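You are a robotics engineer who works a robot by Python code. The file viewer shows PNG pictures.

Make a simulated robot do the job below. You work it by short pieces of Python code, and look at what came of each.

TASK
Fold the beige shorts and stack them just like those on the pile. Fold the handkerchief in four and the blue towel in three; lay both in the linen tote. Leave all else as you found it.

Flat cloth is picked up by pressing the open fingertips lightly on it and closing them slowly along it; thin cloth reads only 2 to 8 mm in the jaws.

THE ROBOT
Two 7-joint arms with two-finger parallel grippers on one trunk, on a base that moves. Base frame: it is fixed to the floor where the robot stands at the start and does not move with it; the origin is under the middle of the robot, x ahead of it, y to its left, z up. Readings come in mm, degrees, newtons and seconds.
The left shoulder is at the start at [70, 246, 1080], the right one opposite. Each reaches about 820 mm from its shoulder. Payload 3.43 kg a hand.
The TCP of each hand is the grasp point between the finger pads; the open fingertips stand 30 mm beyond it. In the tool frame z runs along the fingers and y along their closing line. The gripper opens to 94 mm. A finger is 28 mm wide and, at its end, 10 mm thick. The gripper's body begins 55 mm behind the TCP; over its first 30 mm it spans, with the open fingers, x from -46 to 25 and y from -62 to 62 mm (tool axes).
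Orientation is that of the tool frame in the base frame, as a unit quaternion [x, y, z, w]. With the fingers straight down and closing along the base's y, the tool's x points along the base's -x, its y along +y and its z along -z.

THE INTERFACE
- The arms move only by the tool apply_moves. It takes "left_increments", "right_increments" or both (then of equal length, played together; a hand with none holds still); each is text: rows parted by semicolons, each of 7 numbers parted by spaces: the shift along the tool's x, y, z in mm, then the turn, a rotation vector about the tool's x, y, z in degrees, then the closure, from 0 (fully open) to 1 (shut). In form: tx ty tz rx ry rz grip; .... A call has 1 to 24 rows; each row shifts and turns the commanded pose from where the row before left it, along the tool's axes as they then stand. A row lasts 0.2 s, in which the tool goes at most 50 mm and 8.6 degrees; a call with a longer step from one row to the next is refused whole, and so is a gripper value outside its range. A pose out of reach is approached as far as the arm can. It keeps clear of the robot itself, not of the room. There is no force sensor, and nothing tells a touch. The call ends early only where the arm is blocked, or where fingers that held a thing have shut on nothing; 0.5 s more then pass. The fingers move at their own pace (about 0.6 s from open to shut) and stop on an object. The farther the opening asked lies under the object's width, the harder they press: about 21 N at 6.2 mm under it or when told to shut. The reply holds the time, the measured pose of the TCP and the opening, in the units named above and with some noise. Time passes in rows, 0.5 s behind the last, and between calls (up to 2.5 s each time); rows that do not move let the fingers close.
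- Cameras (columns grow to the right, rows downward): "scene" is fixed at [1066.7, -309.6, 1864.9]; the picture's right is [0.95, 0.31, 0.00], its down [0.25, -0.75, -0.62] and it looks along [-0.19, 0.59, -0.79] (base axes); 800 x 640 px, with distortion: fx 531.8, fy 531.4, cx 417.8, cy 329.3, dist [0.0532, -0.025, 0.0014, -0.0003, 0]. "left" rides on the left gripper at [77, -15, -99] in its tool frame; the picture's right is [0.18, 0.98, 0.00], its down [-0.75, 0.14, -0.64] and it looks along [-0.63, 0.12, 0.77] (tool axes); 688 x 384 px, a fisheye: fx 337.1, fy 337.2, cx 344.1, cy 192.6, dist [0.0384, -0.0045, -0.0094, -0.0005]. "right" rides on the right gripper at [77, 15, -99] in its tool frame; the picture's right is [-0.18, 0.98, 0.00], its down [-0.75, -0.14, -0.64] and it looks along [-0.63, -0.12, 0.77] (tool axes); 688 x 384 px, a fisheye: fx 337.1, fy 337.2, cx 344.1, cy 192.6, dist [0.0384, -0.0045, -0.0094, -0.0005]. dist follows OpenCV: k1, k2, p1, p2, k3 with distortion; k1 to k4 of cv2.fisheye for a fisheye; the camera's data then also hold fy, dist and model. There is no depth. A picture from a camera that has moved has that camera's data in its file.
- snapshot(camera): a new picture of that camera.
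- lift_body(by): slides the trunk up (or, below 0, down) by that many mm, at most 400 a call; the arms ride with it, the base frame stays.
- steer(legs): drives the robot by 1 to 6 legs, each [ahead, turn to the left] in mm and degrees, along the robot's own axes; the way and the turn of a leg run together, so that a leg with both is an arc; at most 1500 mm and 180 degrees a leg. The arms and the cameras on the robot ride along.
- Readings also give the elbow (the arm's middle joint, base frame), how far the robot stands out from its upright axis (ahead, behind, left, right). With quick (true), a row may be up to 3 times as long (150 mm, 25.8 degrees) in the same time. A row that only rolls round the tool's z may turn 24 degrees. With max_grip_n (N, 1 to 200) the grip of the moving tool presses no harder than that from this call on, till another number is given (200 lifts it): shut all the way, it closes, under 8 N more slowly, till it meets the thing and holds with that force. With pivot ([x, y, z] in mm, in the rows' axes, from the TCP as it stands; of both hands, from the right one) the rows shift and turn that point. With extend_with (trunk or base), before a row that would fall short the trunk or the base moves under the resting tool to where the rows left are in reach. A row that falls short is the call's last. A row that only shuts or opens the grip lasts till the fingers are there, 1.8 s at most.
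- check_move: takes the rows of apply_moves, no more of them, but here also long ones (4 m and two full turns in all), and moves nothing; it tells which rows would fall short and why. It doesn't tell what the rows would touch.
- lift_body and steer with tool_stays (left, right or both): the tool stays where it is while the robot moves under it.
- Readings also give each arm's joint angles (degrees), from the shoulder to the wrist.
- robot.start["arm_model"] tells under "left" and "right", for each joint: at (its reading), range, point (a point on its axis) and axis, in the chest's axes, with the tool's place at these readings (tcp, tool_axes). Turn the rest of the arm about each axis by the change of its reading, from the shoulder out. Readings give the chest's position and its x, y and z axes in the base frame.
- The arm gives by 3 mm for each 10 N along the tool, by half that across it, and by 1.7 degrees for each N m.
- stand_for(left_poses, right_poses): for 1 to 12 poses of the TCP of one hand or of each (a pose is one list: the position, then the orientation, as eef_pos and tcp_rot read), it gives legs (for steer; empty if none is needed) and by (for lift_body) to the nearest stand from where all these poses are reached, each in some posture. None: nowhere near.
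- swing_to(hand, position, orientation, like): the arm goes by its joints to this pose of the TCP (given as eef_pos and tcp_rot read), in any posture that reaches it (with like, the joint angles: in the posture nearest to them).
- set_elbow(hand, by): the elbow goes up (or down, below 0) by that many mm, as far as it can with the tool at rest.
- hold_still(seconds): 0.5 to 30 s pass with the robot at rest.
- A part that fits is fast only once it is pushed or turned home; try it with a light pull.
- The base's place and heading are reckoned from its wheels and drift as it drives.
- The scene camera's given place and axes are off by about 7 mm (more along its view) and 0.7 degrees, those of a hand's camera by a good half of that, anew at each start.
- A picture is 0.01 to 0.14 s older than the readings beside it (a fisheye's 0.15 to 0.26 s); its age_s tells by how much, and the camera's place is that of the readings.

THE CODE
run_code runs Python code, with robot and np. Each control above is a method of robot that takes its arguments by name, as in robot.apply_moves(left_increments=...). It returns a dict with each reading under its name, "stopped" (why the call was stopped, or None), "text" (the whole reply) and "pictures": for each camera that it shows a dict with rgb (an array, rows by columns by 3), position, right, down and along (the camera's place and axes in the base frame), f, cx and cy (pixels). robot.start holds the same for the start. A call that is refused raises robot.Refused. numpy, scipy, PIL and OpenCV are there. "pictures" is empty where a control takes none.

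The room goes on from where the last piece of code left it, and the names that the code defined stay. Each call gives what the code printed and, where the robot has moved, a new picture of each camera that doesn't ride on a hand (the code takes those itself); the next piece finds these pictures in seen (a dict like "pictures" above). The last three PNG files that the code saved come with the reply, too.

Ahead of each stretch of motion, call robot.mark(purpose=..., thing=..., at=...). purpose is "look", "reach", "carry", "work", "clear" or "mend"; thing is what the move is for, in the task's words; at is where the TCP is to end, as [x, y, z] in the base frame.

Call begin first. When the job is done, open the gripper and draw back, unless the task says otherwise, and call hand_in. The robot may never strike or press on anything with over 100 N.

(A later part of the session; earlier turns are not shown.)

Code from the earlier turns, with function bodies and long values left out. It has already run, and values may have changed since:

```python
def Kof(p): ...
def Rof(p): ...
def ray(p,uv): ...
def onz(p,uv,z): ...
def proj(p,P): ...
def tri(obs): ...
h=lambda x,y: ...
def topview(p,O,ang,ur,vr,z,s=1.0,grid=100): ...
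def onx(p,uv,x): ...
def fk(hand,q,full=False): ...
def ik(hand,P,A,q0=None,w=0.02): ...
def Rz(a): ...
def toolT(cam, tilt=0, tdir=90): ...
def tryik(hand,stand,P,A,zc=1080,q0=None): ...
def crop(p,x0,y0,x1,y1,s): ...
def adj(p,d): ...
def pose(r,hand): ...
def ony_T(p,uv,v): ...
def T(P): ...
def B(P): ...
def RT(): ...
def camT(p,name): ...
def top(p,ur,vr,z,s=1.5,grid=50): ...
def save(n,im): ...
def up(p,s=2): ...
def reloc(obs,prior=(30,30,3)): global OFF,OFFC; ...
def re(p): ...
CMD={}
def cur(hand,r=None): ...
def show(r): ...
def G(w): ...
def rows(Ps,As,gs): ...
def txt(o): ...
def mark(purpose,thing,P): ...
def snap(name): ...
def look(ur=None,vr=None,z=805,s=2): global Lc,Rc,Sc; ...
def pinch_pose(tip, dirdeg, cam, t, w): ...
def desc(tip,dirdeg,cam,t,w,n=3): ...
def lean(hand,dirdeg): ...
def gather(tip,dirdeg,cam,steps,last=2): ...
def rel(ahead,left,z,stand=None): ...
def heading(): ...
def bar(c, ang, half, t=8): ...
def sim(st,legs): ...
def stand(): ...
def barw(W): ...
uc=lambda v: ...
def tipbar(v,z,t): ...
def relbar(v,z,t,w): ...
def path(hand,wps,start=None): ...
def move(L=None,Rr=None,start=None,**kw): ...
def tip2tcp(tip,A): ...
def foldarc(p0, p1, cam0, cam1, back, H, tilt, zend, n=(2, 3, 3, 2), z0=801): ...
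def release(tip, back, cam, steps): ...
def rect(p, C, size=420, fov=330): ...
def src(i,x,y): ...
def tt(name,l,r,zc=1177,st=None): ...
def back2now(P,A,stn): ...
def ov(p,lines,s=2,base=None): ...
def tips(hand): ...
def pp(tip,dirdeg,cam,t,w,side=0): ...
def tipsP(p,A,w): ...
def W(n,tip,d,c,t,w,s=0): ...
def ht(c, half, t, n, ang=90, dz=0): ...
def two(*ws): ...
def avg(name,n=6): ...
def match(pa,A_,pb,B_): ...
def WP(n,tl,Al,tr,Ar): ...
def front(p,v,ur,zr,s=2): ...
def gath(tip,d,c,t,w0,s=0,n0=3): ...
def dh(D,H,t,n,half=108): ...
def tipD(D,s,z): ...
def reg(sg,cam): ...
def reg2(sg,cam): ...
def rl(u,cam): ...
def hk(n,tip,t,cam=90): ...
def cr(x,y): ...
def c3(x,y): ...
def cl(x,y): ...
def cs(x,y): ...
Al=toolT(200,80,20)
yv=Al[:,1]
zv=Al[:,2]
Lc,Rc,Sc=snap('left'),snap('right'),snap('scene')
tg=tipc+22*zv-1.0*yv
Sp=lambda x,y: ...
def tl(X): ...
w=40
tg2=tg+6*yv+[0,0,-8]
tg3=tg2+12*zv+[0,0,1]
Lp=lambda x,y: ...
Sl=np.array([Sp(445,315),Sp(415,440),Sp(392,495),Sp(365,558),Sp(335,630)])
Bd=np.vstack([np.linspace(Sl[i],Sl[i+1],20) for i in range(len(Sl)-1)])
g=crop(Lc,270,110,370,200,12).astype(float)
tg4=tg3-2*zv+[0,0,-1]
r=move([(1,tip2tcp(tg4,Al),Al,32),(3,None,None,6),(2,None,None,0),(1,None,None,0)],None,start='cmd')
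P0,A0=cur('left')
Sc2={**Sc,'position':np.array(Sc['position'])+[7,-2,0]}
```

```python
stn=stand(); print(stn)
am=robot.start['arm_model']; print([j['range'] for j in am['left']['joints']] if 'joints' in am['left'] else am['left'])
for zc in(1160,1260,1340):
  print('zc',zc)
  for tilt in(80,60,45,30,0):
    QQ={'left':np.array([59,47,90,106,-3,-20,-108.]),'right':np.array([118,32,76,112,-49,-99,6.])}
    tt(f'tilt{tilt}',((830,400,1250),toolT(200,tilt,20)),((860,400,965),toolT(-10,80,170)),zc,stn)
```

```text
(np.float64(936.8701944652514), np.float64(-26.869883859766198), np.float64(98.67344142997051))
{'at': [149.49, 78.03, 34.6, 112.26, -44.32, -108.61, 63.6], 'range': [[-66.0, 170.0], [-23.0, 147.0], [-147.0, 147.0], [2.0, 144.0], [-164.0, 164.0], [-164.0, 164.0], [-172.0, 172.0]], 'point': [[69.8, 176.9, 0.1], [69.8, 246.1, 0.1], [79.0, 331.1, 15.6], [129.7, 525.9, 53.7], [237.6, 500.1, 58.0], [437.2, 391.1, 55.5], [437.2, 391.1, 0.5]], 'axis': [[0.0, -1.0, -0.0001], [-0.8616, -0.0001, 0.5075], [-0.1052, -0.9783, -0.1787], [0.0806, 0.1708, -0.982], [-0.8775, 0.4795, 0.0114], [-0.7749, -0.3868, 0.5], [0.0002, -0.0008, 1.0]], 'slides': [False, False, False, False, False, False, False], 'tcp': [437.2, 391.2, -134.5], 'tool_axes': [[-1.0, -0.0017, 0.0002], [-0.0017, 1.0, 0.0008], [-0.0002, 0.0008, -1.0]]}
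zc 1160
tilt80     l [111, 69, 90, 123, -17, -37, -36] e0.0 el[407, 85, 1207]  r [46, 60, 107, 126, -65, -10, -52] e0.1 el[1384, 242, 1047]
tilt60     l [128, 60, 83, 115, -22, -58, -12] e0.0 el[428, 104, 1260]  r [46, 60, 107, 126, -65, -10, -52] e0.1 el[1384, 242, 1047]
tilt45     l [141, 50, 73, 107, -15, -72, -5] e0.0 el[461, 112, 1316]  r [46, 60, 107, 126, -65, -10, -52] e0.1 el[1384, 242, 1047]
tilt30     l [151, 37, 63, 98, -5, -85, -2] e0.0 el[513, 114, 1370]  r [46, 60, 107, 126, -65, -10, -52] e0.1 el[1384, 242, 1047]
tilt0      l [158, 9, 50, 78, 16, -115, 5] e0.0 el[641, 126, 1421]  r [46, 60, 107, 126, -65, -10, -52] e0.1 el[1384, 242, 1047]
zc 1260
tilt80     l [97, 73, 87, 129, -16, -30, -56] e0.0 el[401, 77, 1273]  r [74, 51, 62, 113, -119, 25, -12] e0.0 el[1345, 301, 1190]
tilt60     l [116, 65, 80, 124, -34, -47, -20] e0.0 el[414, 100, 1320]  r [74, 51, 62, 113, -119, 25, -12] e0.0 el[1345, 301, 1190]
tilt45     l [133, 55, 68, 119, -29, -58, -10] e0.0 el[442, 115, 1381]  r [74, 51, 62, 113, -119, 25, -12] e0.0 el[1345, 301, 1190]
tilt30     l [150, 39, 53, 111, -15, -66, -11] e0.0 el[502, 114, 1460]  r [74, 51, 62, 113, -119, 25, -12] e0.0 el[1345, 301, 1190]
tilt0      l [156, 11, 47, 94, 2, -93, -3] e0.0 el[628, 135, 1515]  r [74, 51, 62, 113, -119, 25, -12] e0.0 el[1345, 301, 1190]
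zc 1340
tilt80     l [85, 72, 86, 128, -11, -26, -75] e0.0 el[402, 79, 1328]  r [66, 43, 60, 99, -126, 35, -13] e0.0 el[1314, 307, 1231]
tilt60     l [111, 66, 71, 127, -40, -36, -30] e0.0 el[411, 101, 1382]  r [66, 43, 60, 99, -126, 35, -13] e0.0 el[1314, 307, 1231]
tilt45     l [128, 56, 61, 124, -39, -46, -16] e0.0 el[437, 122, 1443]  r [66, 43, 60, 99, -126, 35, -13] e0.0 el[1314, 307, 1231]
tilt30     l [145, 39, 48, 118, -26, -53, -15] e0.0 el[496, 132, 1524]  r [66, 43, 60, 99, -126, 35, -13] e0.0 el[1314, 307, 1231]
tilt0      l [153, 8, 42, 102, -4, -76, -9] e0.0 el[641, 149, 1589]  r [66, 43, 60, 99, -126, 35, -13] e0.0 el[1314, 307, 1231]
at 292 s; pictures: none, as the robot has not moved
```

```python
A1=toolT(200,62,20); A2=toolT(200,30,20); Ar0=CMD['right'][1]; Pr0=CMD['right'][0]
Ar1=toolT(5,62,185)
Lw=[(7,tip2tcp((835,410,1020),A1),A1,None),(3,tip2tcp((835,410,1045),A1),A1,None),(4,tip2tcp((825,405,1120),toolT(200,52,20)),toolT(200,52,20),None),(9,tip2tcp((820,400,1250),A2),A2,None)]
Rw=[(7,None,None,None),(3,None,None,40),(4,Pr0+[45,0,25],toolT(15,20,150),40),(9,tip2tcp((1000,405,1010),Ar1),Ar1,40)]
print(move(Lw,Rw,start='cmd',check=True))
```

```text
left 23 rows max 26.3 2.6
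right 23 rows max 17.3 5.5
every row is in reach
None
at 292 s; pictures: scene
```

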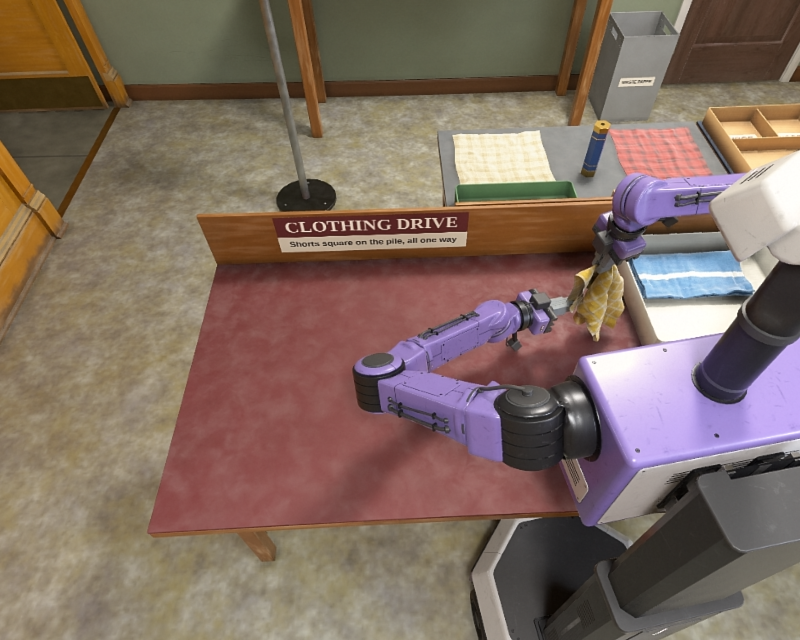

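```python
mark('mend','handkerchief',Lw[-1][1])
r=move(Lw,Rw,start='cmd')
look()
Sc2={**Sc,'position':np.array(Sc['position'])+[7,-2,0]}
save('b',crop(Sc,490,160,690,380,5))
```

```text
t 297.6 stopped None base [936.9 -26.9] 98.7 chest z 1159.9
  left [ 807.1  393.8 1276.7] z-axis [0.47, 0.17, -0.86] cam -160 w 1.9 q [157, 35, 55, 98, 1, -83, -9] elb [ 523.   93. 1384.]
  right [1027.5  407.6 1024.7] z-axis [-0.88, -0.08, -0.47] cam 5 w 40.1 q [89, 80, 82, 124, -24, -53, -56] elb [1439.  195. 1155.]
  err left [ 1.2 -1.1  0.7] 0.1
  err right [1.2 0.3 0.6] 0.3
at 298 s; pictures: scene, a.png, b.png
```

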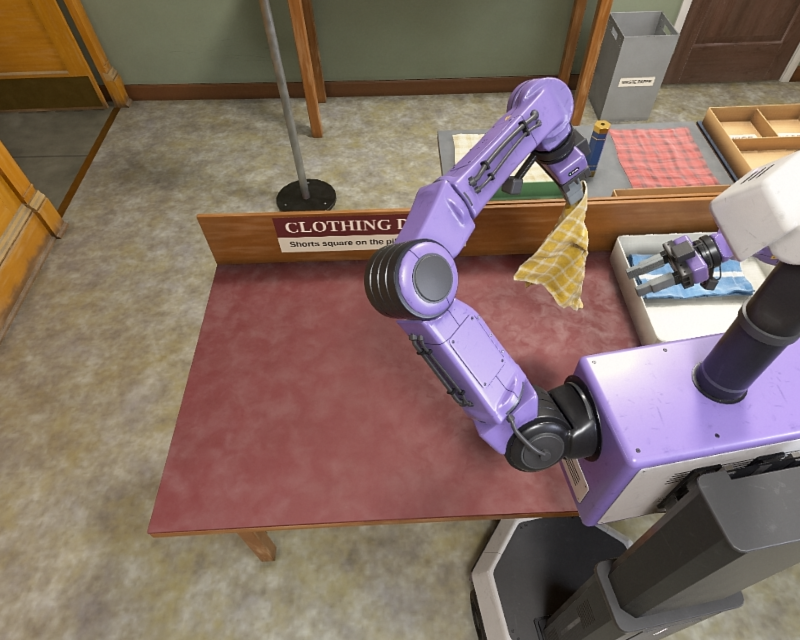

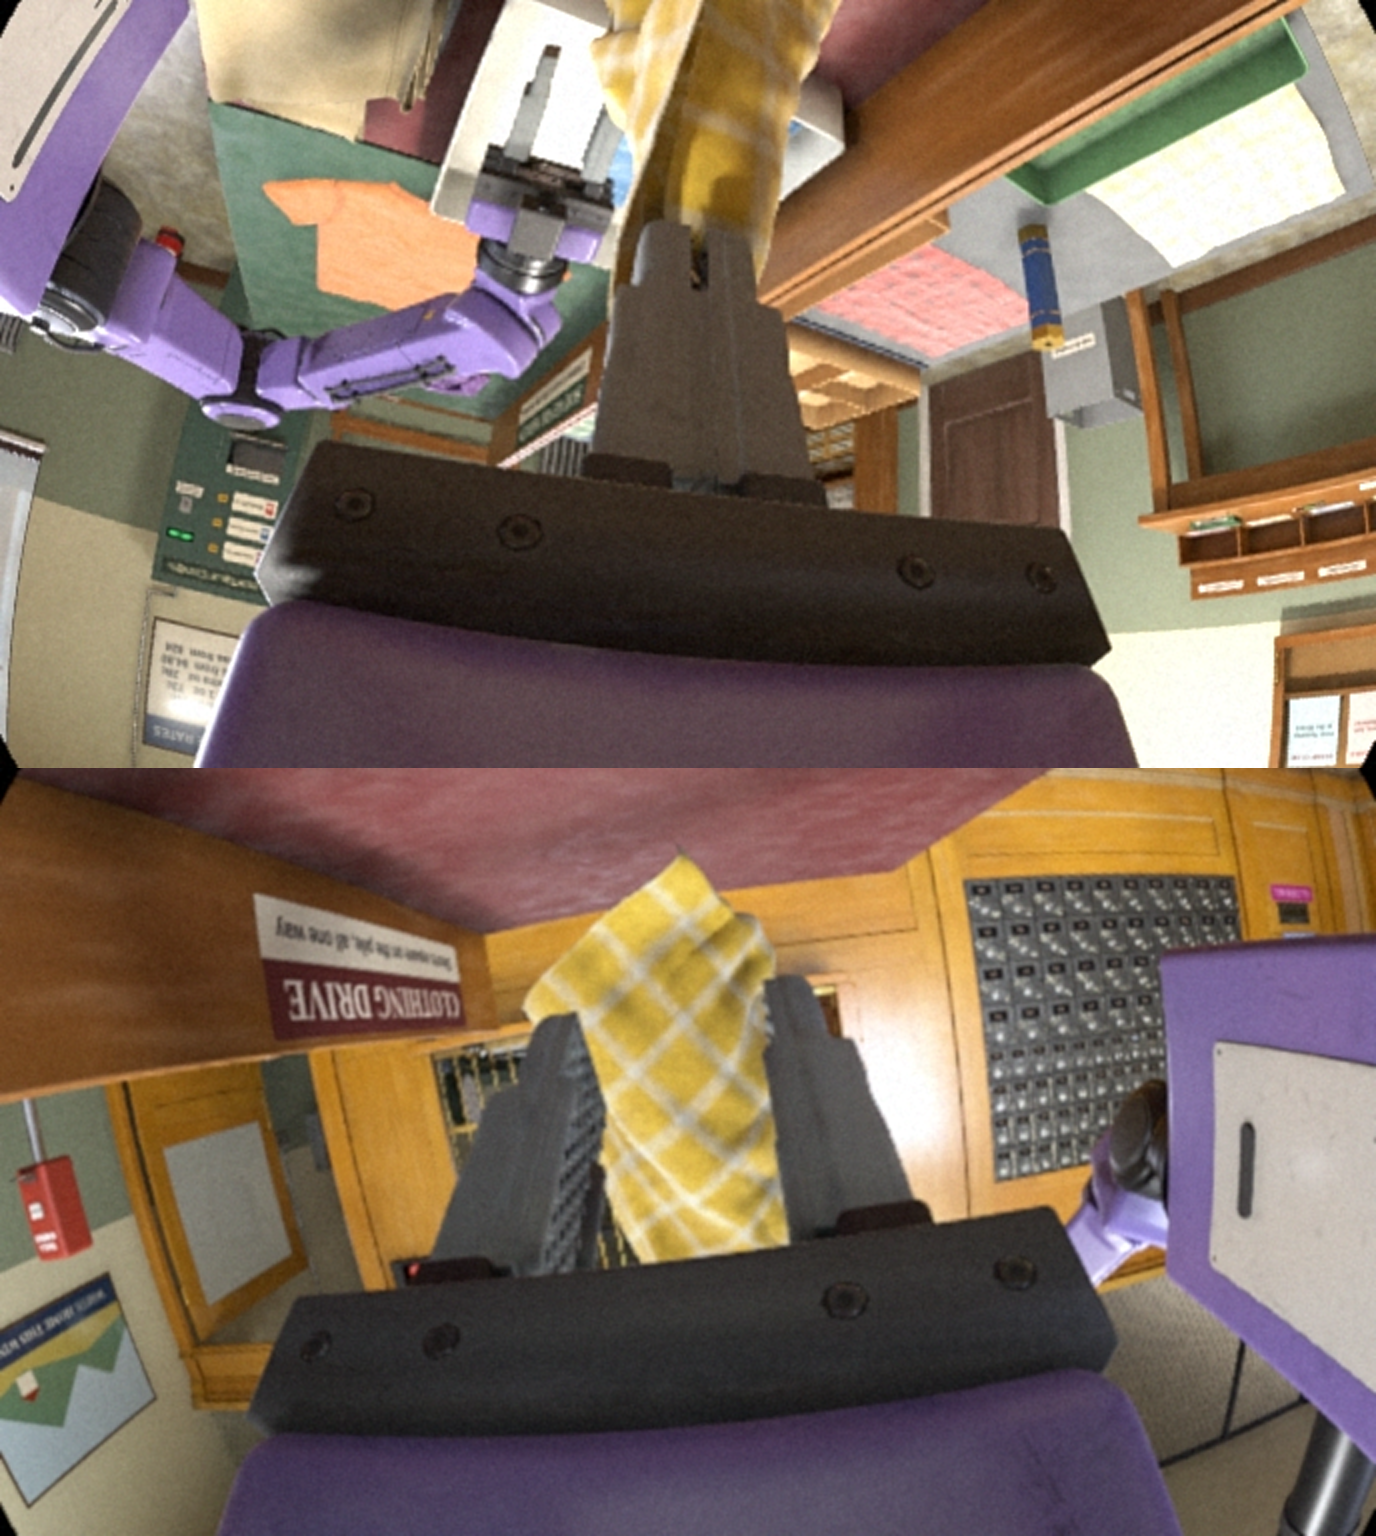

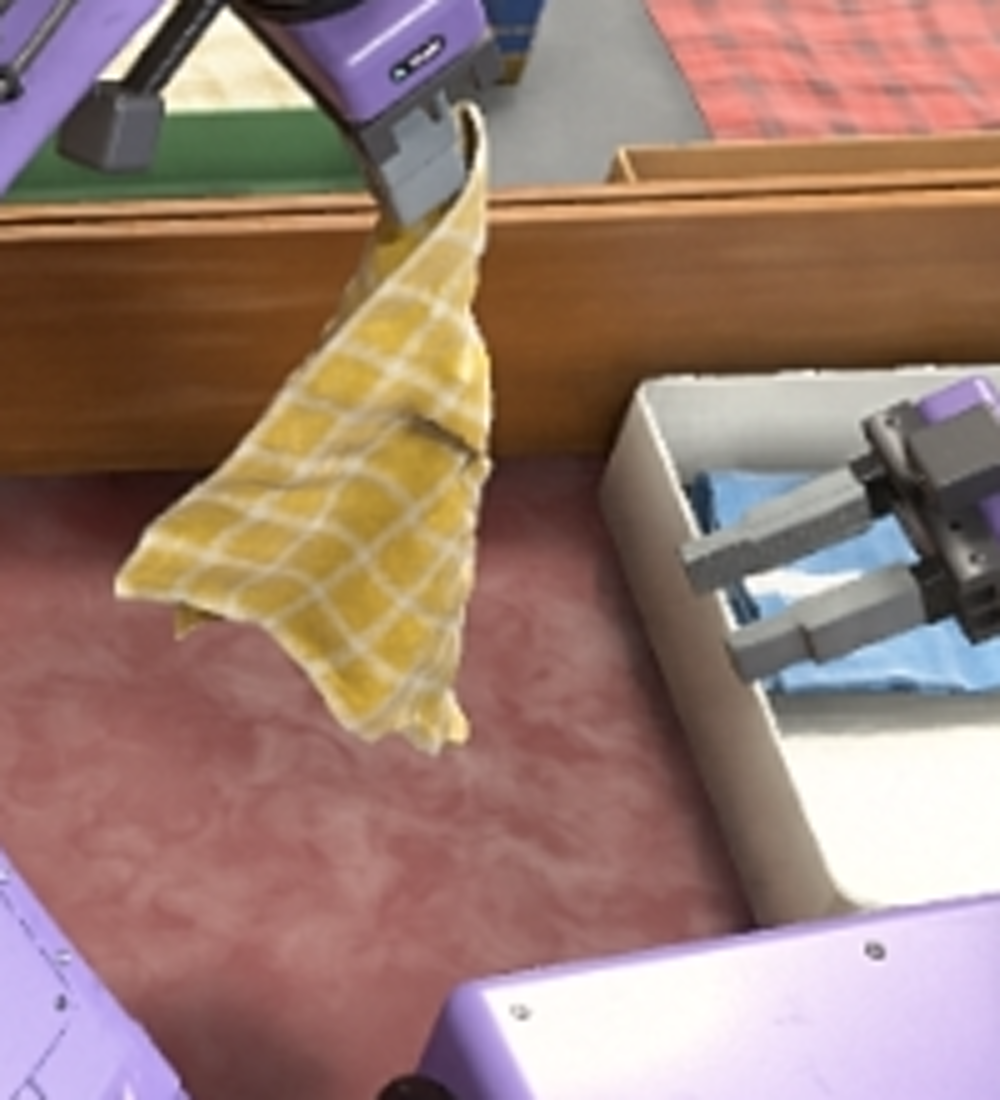

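```python
look()
Sc2={**Sc,'position':np.array(Sc['position'])+[7,-2,0]}
save('b',crop(Sc,490,160,630,330,7)); save('a',crop(Rc,230,20,430,260,5))
```

```text
at 298 s; pictures: b.png, a.png
```

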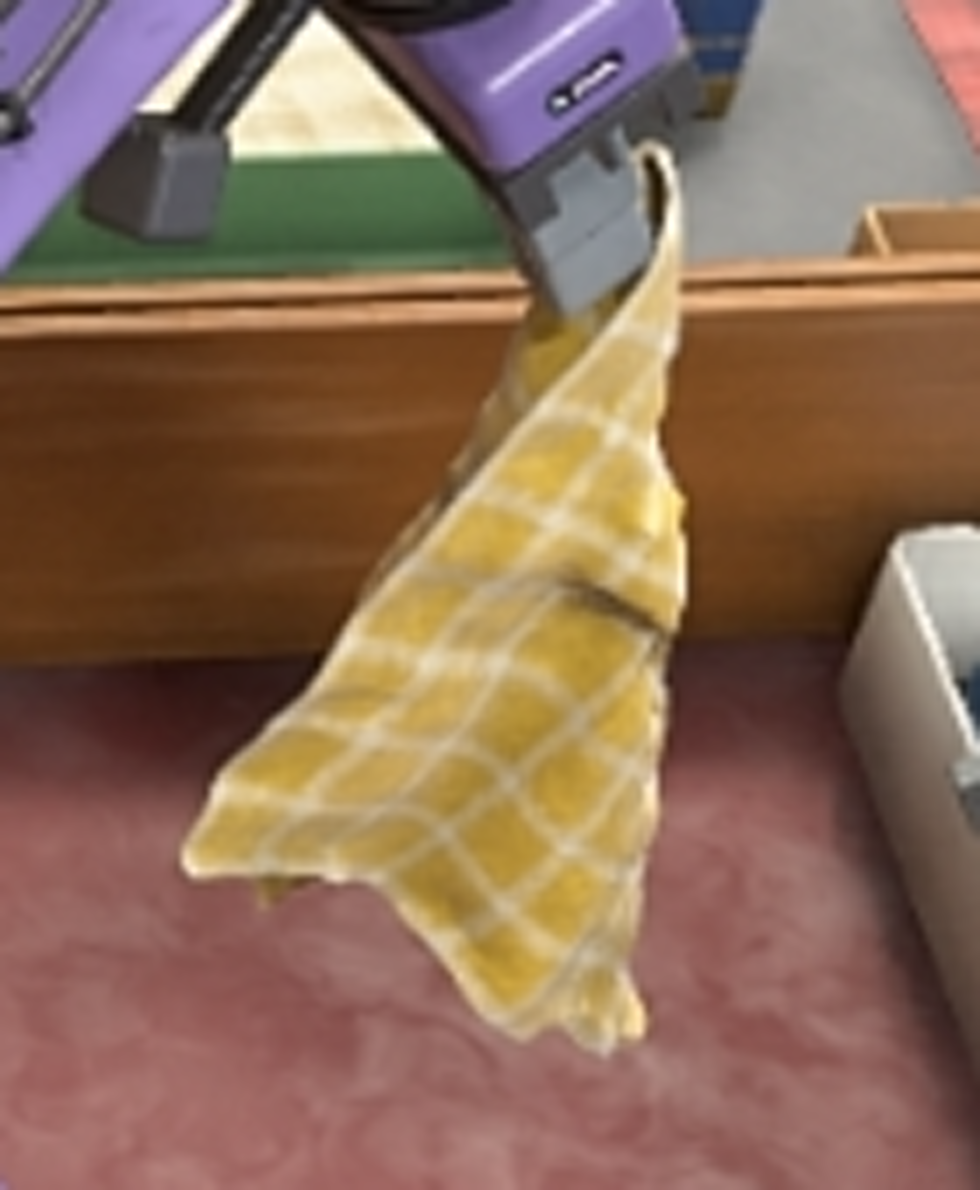

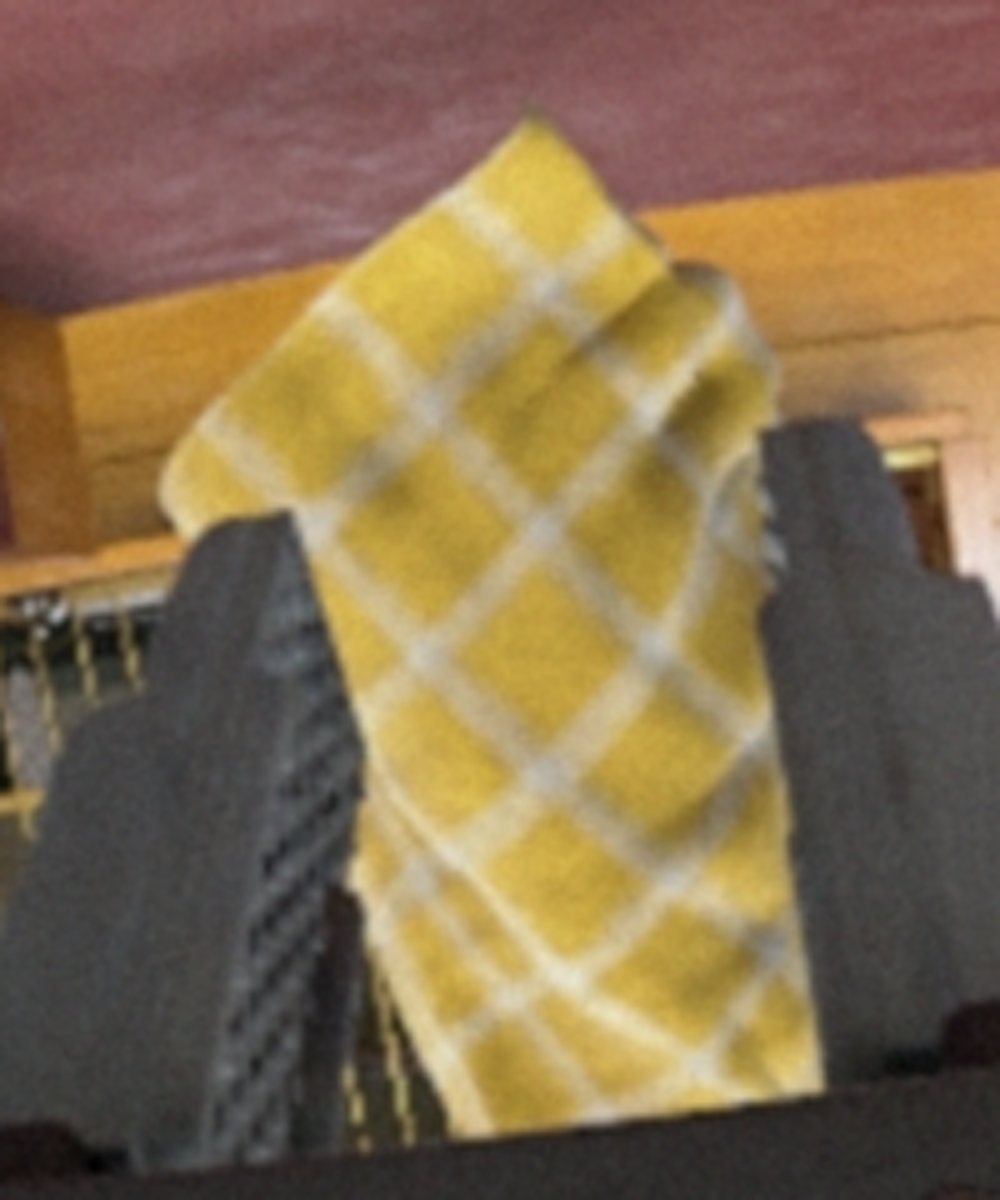

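```python
Sp=lambda x,y:(490+x/7,160+y/7); Rp=lambda x,y:(230+x/5,20+y/5)
print('B',tri([(Sc2,Sp(635,1035)),(Rc,Rp(532,108))]),tri([(Sc2,Sp(605,1050)),(Rc,Rp(532,108))]))
print('lobe',tri([(Sc2,Sp(520,1035)),(Rc,Rp(775,380))]))
Pl,Al0=cur('left'); D=Pl+30*Al0[:,2]; print(D)
for nm,p in(('E',(185,865)),('A',(265,905)),('Emid',(380,880)),('e2',(215,790)),('e3',(340,640)),('e4',(540,405)),('top',(655,145))):
    for z in(1280,1220,1150,1100,1050,1020,1000,980,960):
        X=onz(Sc2,[Sp(*p)],z)[0] if np.ndim(onz(Sc2,[Sp(*p)],z))>1 else onz(Sc2,[Sp(*p)],z)
        if nm in('E','A') and z<=1050: print(nm,X.round(),round(np.linalg.norm(X-D)),((proj(Rc,X)[0]-[230,20])*5).round())
```

```text
B (array([907.9, 397.1, 940.8]), [0.0, 0.0]) (array([898.5, 395.8, 937.5]), [1.4, 1.4])
lobe (array([854.6, 362. , 983.5]), [1.6, 1.6])
[ 821.2  399.  1250.8]
E [ 745.  378. 1050.] 216 [686. 703.]
E [ 754.  405. 1020.] 240 [559. 600.]
E [ 760.  423. 1000.] 259 [469. 529.]
E [765. 441. 980.] 280 [377. 457.]
E [771. 459. 960.] 301 [283. 383.]
A [ 766.  362. 1050.] 212 [763. 701.]
A [ 775.  388. 1020.] 236 [635. 592.]
A [ 781.  406. 1000.] 254 [543. 516.]
A [788. 423. 980.] 274 [449. 439.]
A [794. 441. 960.] 295 [351. 359.]
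at 298 s; pictures: none, as the robot has not moved
```

```python
A3=toolT(310,0,0)
QQ={'left':np.array([157,35,55,98,1,-83,-9.]),'right':np.array([89,80,82,124,-24,-53,-56.])}
tt('x',((820,380,1240),toolT(255,15,75)),((1000,405,1010),Ar1),1160,stn)
tt('x',((820,370,1235),A3),((1000,405,1010),Ar1),1160,stn)
Lw=[(8,tip2tcp((820,385,1242),toolT(255,14,75)),toolT(255,14,75),None),(9,tip2tcp((820,370,1235),A3),A3,None)]
move(Lw,None,start='cmd',check=True)
```

```text
x          l [167, 22, 52, 99, -4, -91, 56] e0.0 el[587, 71, 1427]  r [89, 81, 82, 124, -24, -53, -57] e0.0 el[1437, 195, 1155]
x          l [167, 10, 43, 89, 18, -107, 108] e0.0 el[642, 86, 1437]  r [89, 81, 82, 124, -24, -53, -57] e0.0 el[1437, 195, 1155]
left 17 rows max 3.3 7.1
every row is in reach
at 298 s; pictures: scene
```

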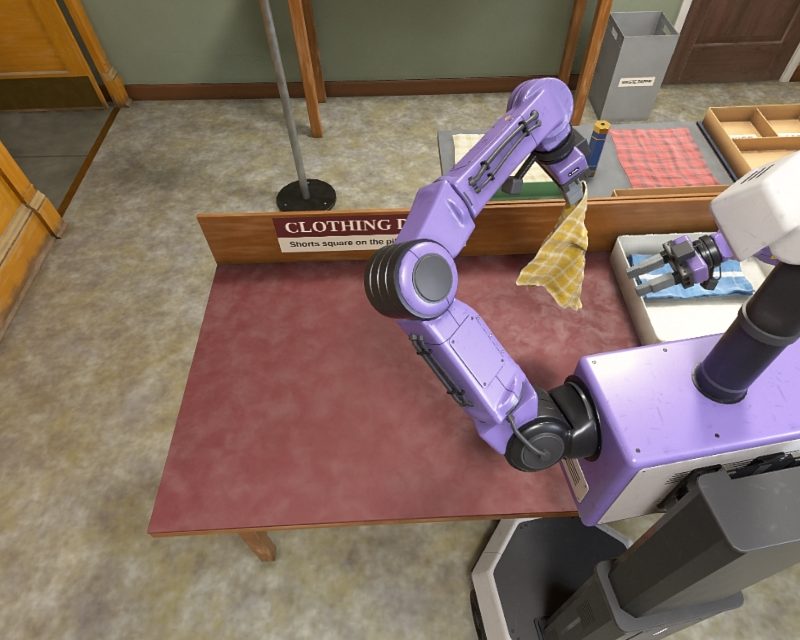

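```python
mark('mend','handkerchief',Lw[-1][1])
r=move(Lw,None,start='cmd')
```

```text
t 302.5 stopped None base [936.9 -26.9] 98.7 chest z 1159.9
  left [ 821.3  369.3 1265.9] z-axis [-0.0, 0.01, -1.0] cam -50 w 1.9 q [159, 17, 55, 89, 9, -112, 119] elb [ 607.  112. 1418.]
  right [1027.4  407.1 1024.4] z-axis [-0.88, -0.08, -0.47] cam 5 w 40.1 q [89, 80, 82, 124, -24, -53, -56] elb [1439.  195. 1155.]
  err left [ 1.3 -0.7  0.9] 0.4
at 303 s; pictures: scene
```

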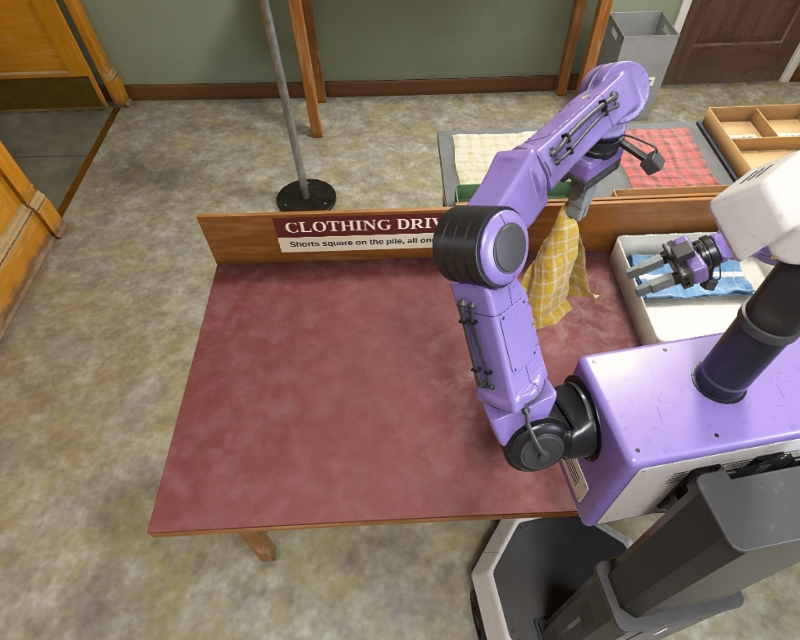

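```python
look()
Sc2={**Sc,'position':np.array(Sc['position'])+[7,-2,0]}
save('b',crop(Sc,510,180,650,350,7))
```

```text
at 304 s; pictures: a.png, b.png
```

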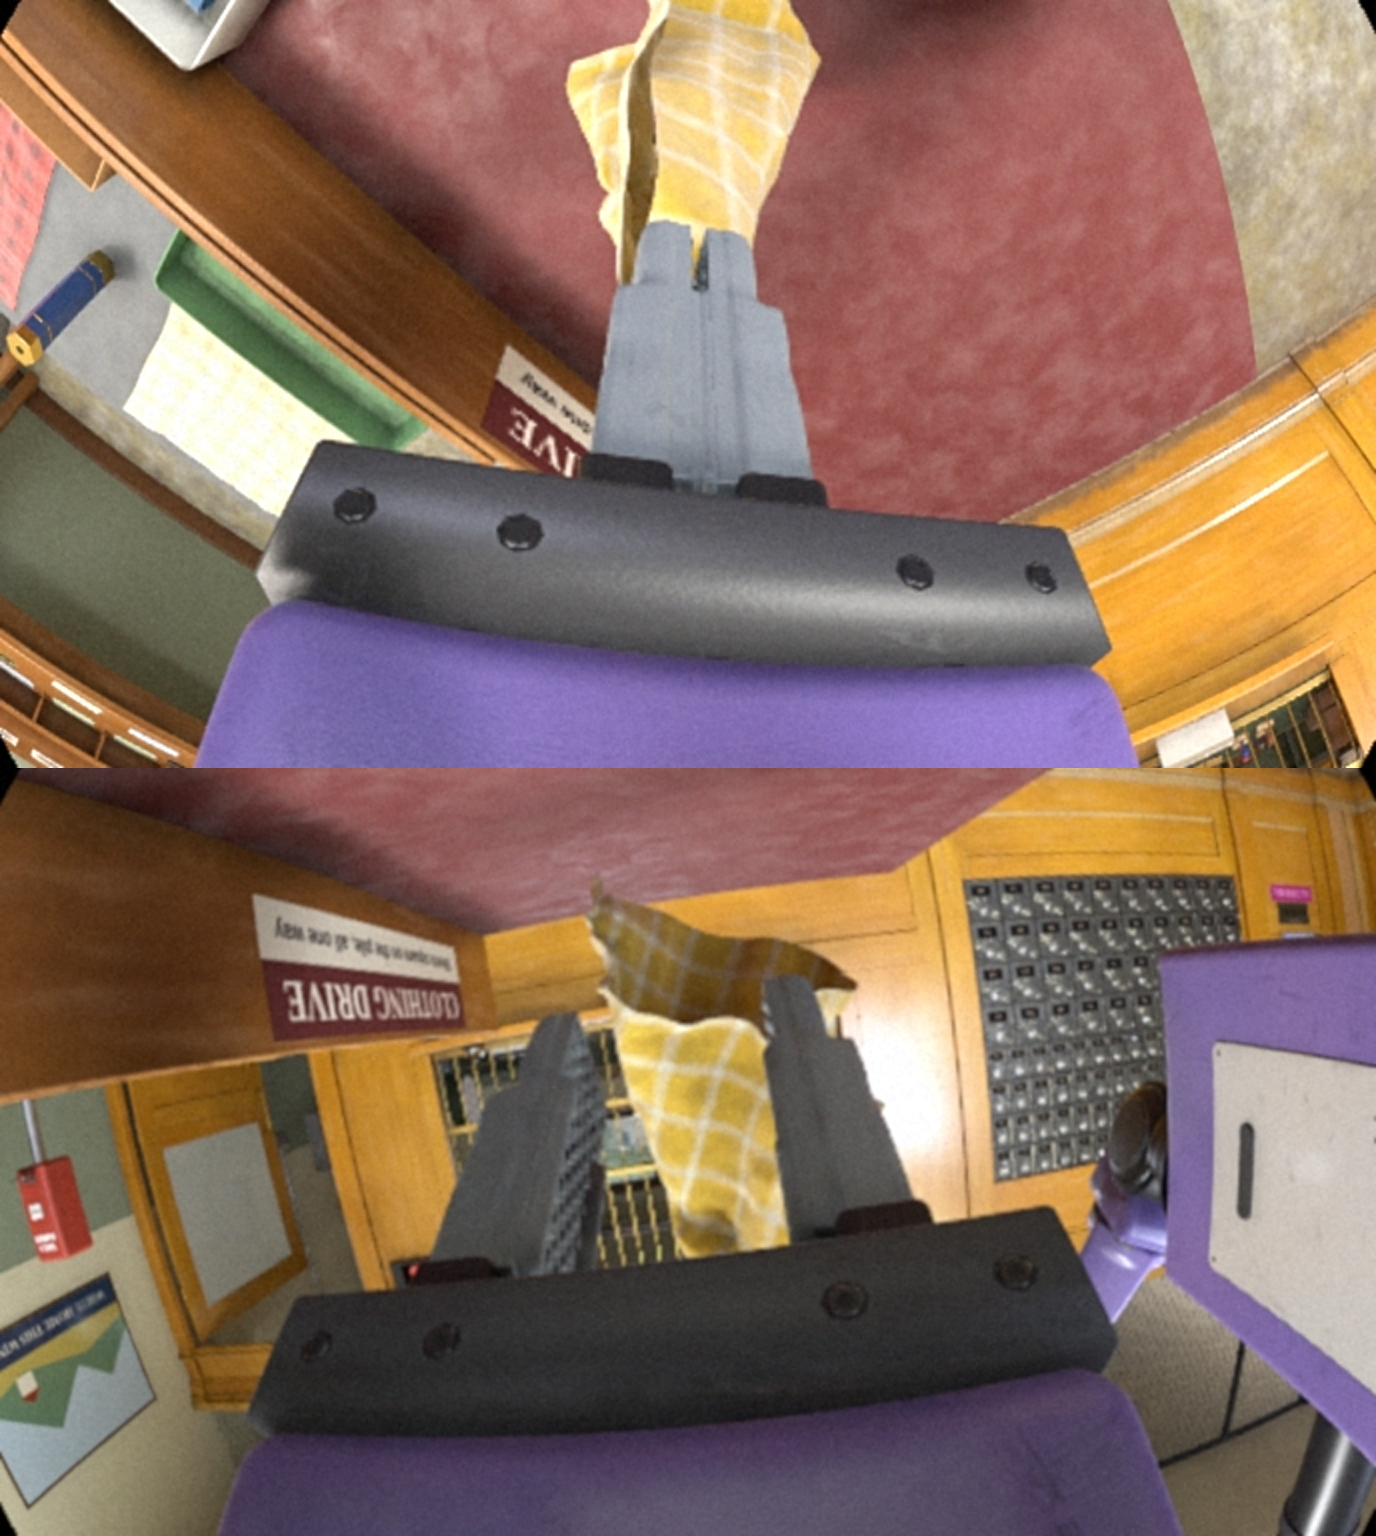

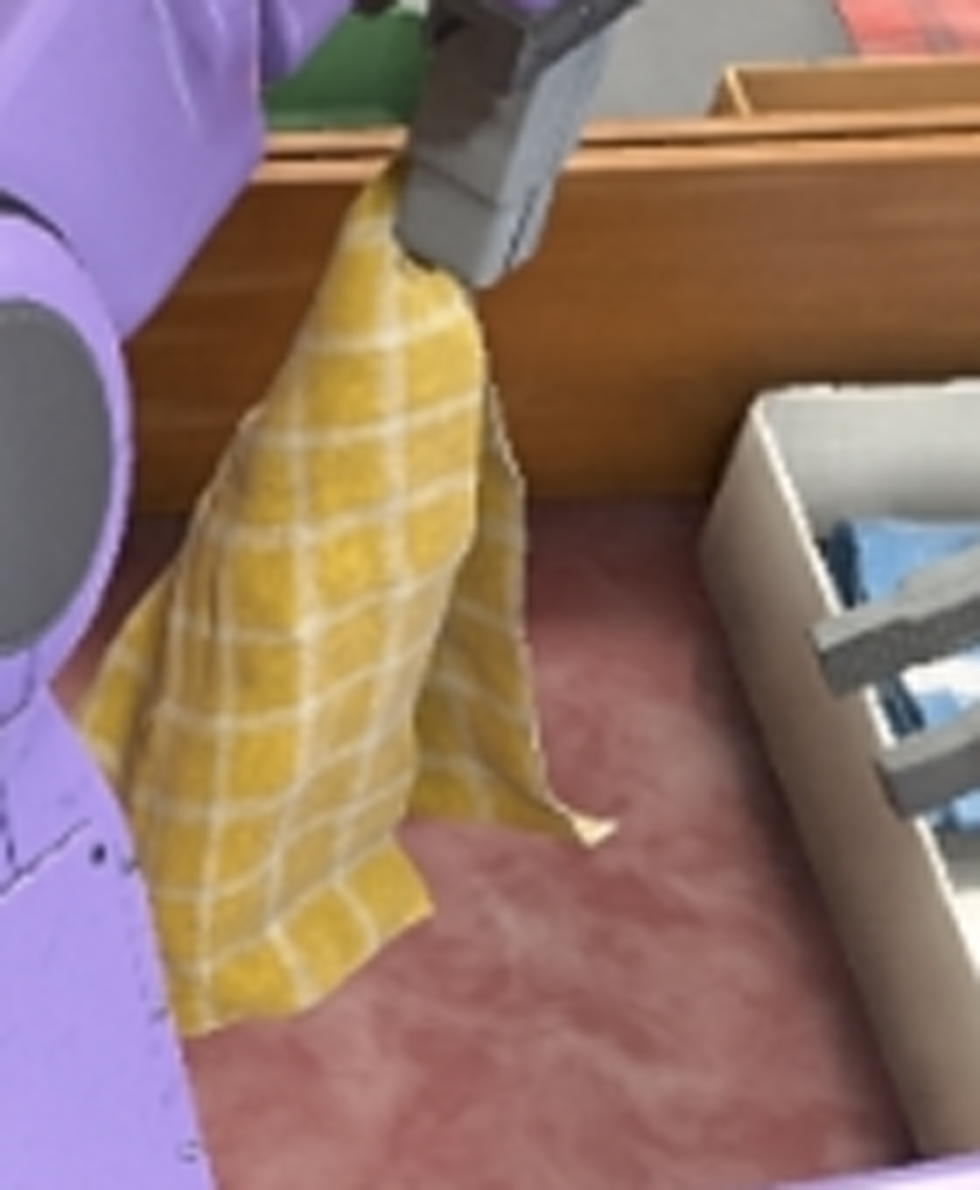

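```python
look()
Sc2={**Sc,'position':np.array(Sc['position'])+[7,-2,0]}
save('b',crop(Sc,540,230,620,330,12)); save('a',crop(Rc,280,40,480,260,5)); save('c',crop(Lc,260,0,430,160,5))
```

```text
at 305 s; pictures: b.png, a.png, c.png
```

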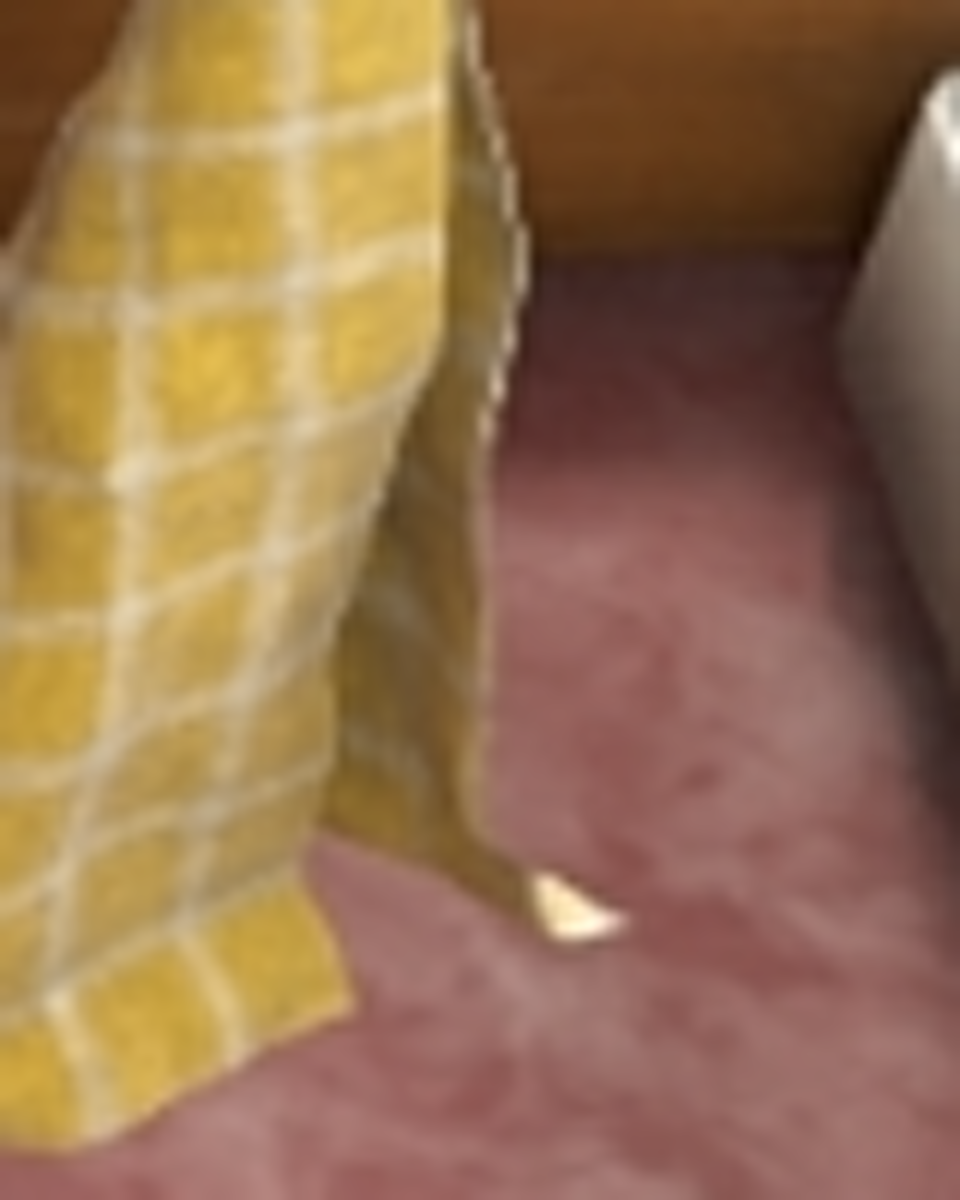

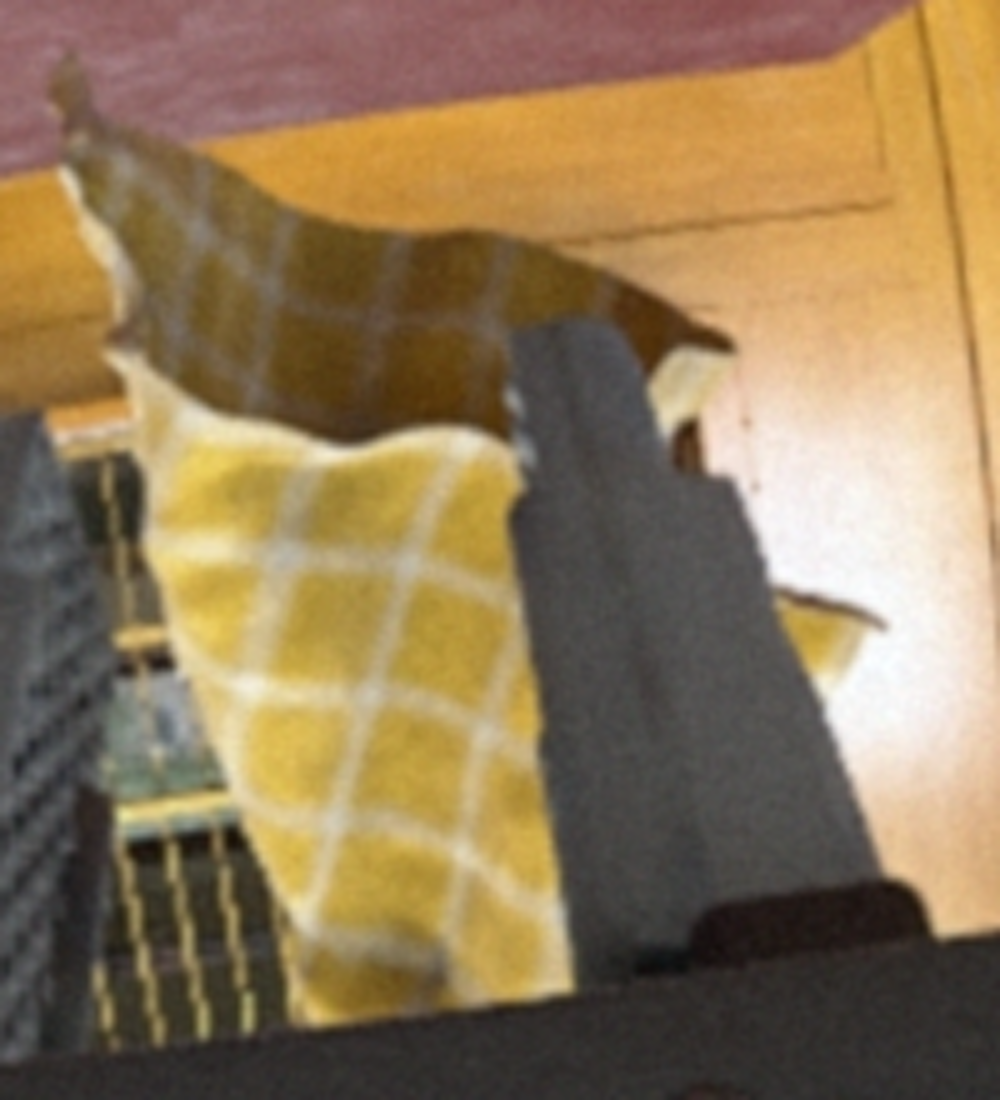

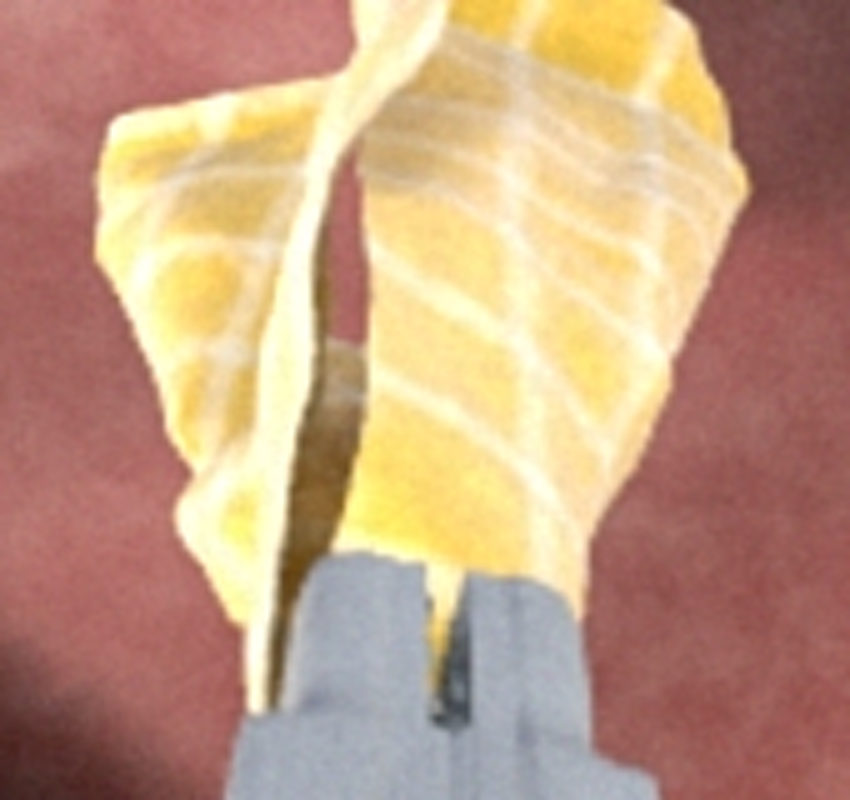

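```python
Sp=lambda x,y:(540+x/12,230+y/12); Rp=lambda x,y:(280+x/5,40+y/5)
for s,q in(((630,918),(885,628)),((555,940),(885,628)),((535,872),(885,628)),((535,872),(830,690)),((555,940),(780,592)),((355,1000),(735,348))):
    print(s,q,tri([(Sc2,Sp(*s)),(Rc,Rp(*q))]))
look()
Sc2={**Sc,'position':np.array(Sc['position'])+[7,-2,0]}
save('b',crop(Sc,540,230,620,330,12)); save('a',crop(Rc,280,40,480,260,5)); save('c',crop(Lc,260,0,430,160,5))
```

```text
(630, 918) (885, 628) (array([ 884.8,  311.5, 1048.9]), [0.0, 0.0])
(555, 940) (885, 628) (array([ 870.6,  306.3, 1051. ]), [0.5, 0.5])
(535, 872) (885, 628) (array([ 868.6,  310.6, 1054.6]), [5.3, 5.3])
(535, 872) (830, 690) (array([ 866.9,  315.3, 1060.4]), [2.1, 2.1])
(555, 940) (780, 592) (array([ 876.8,  322.7, 1038.4]), [5.2, 5.2])
(355, 1000) (735, 348) (array([ 855.2,  328. , 1001.8]), [4.8, 4.8])
at 305 s; pictures: b.png, a.png, c.png
```

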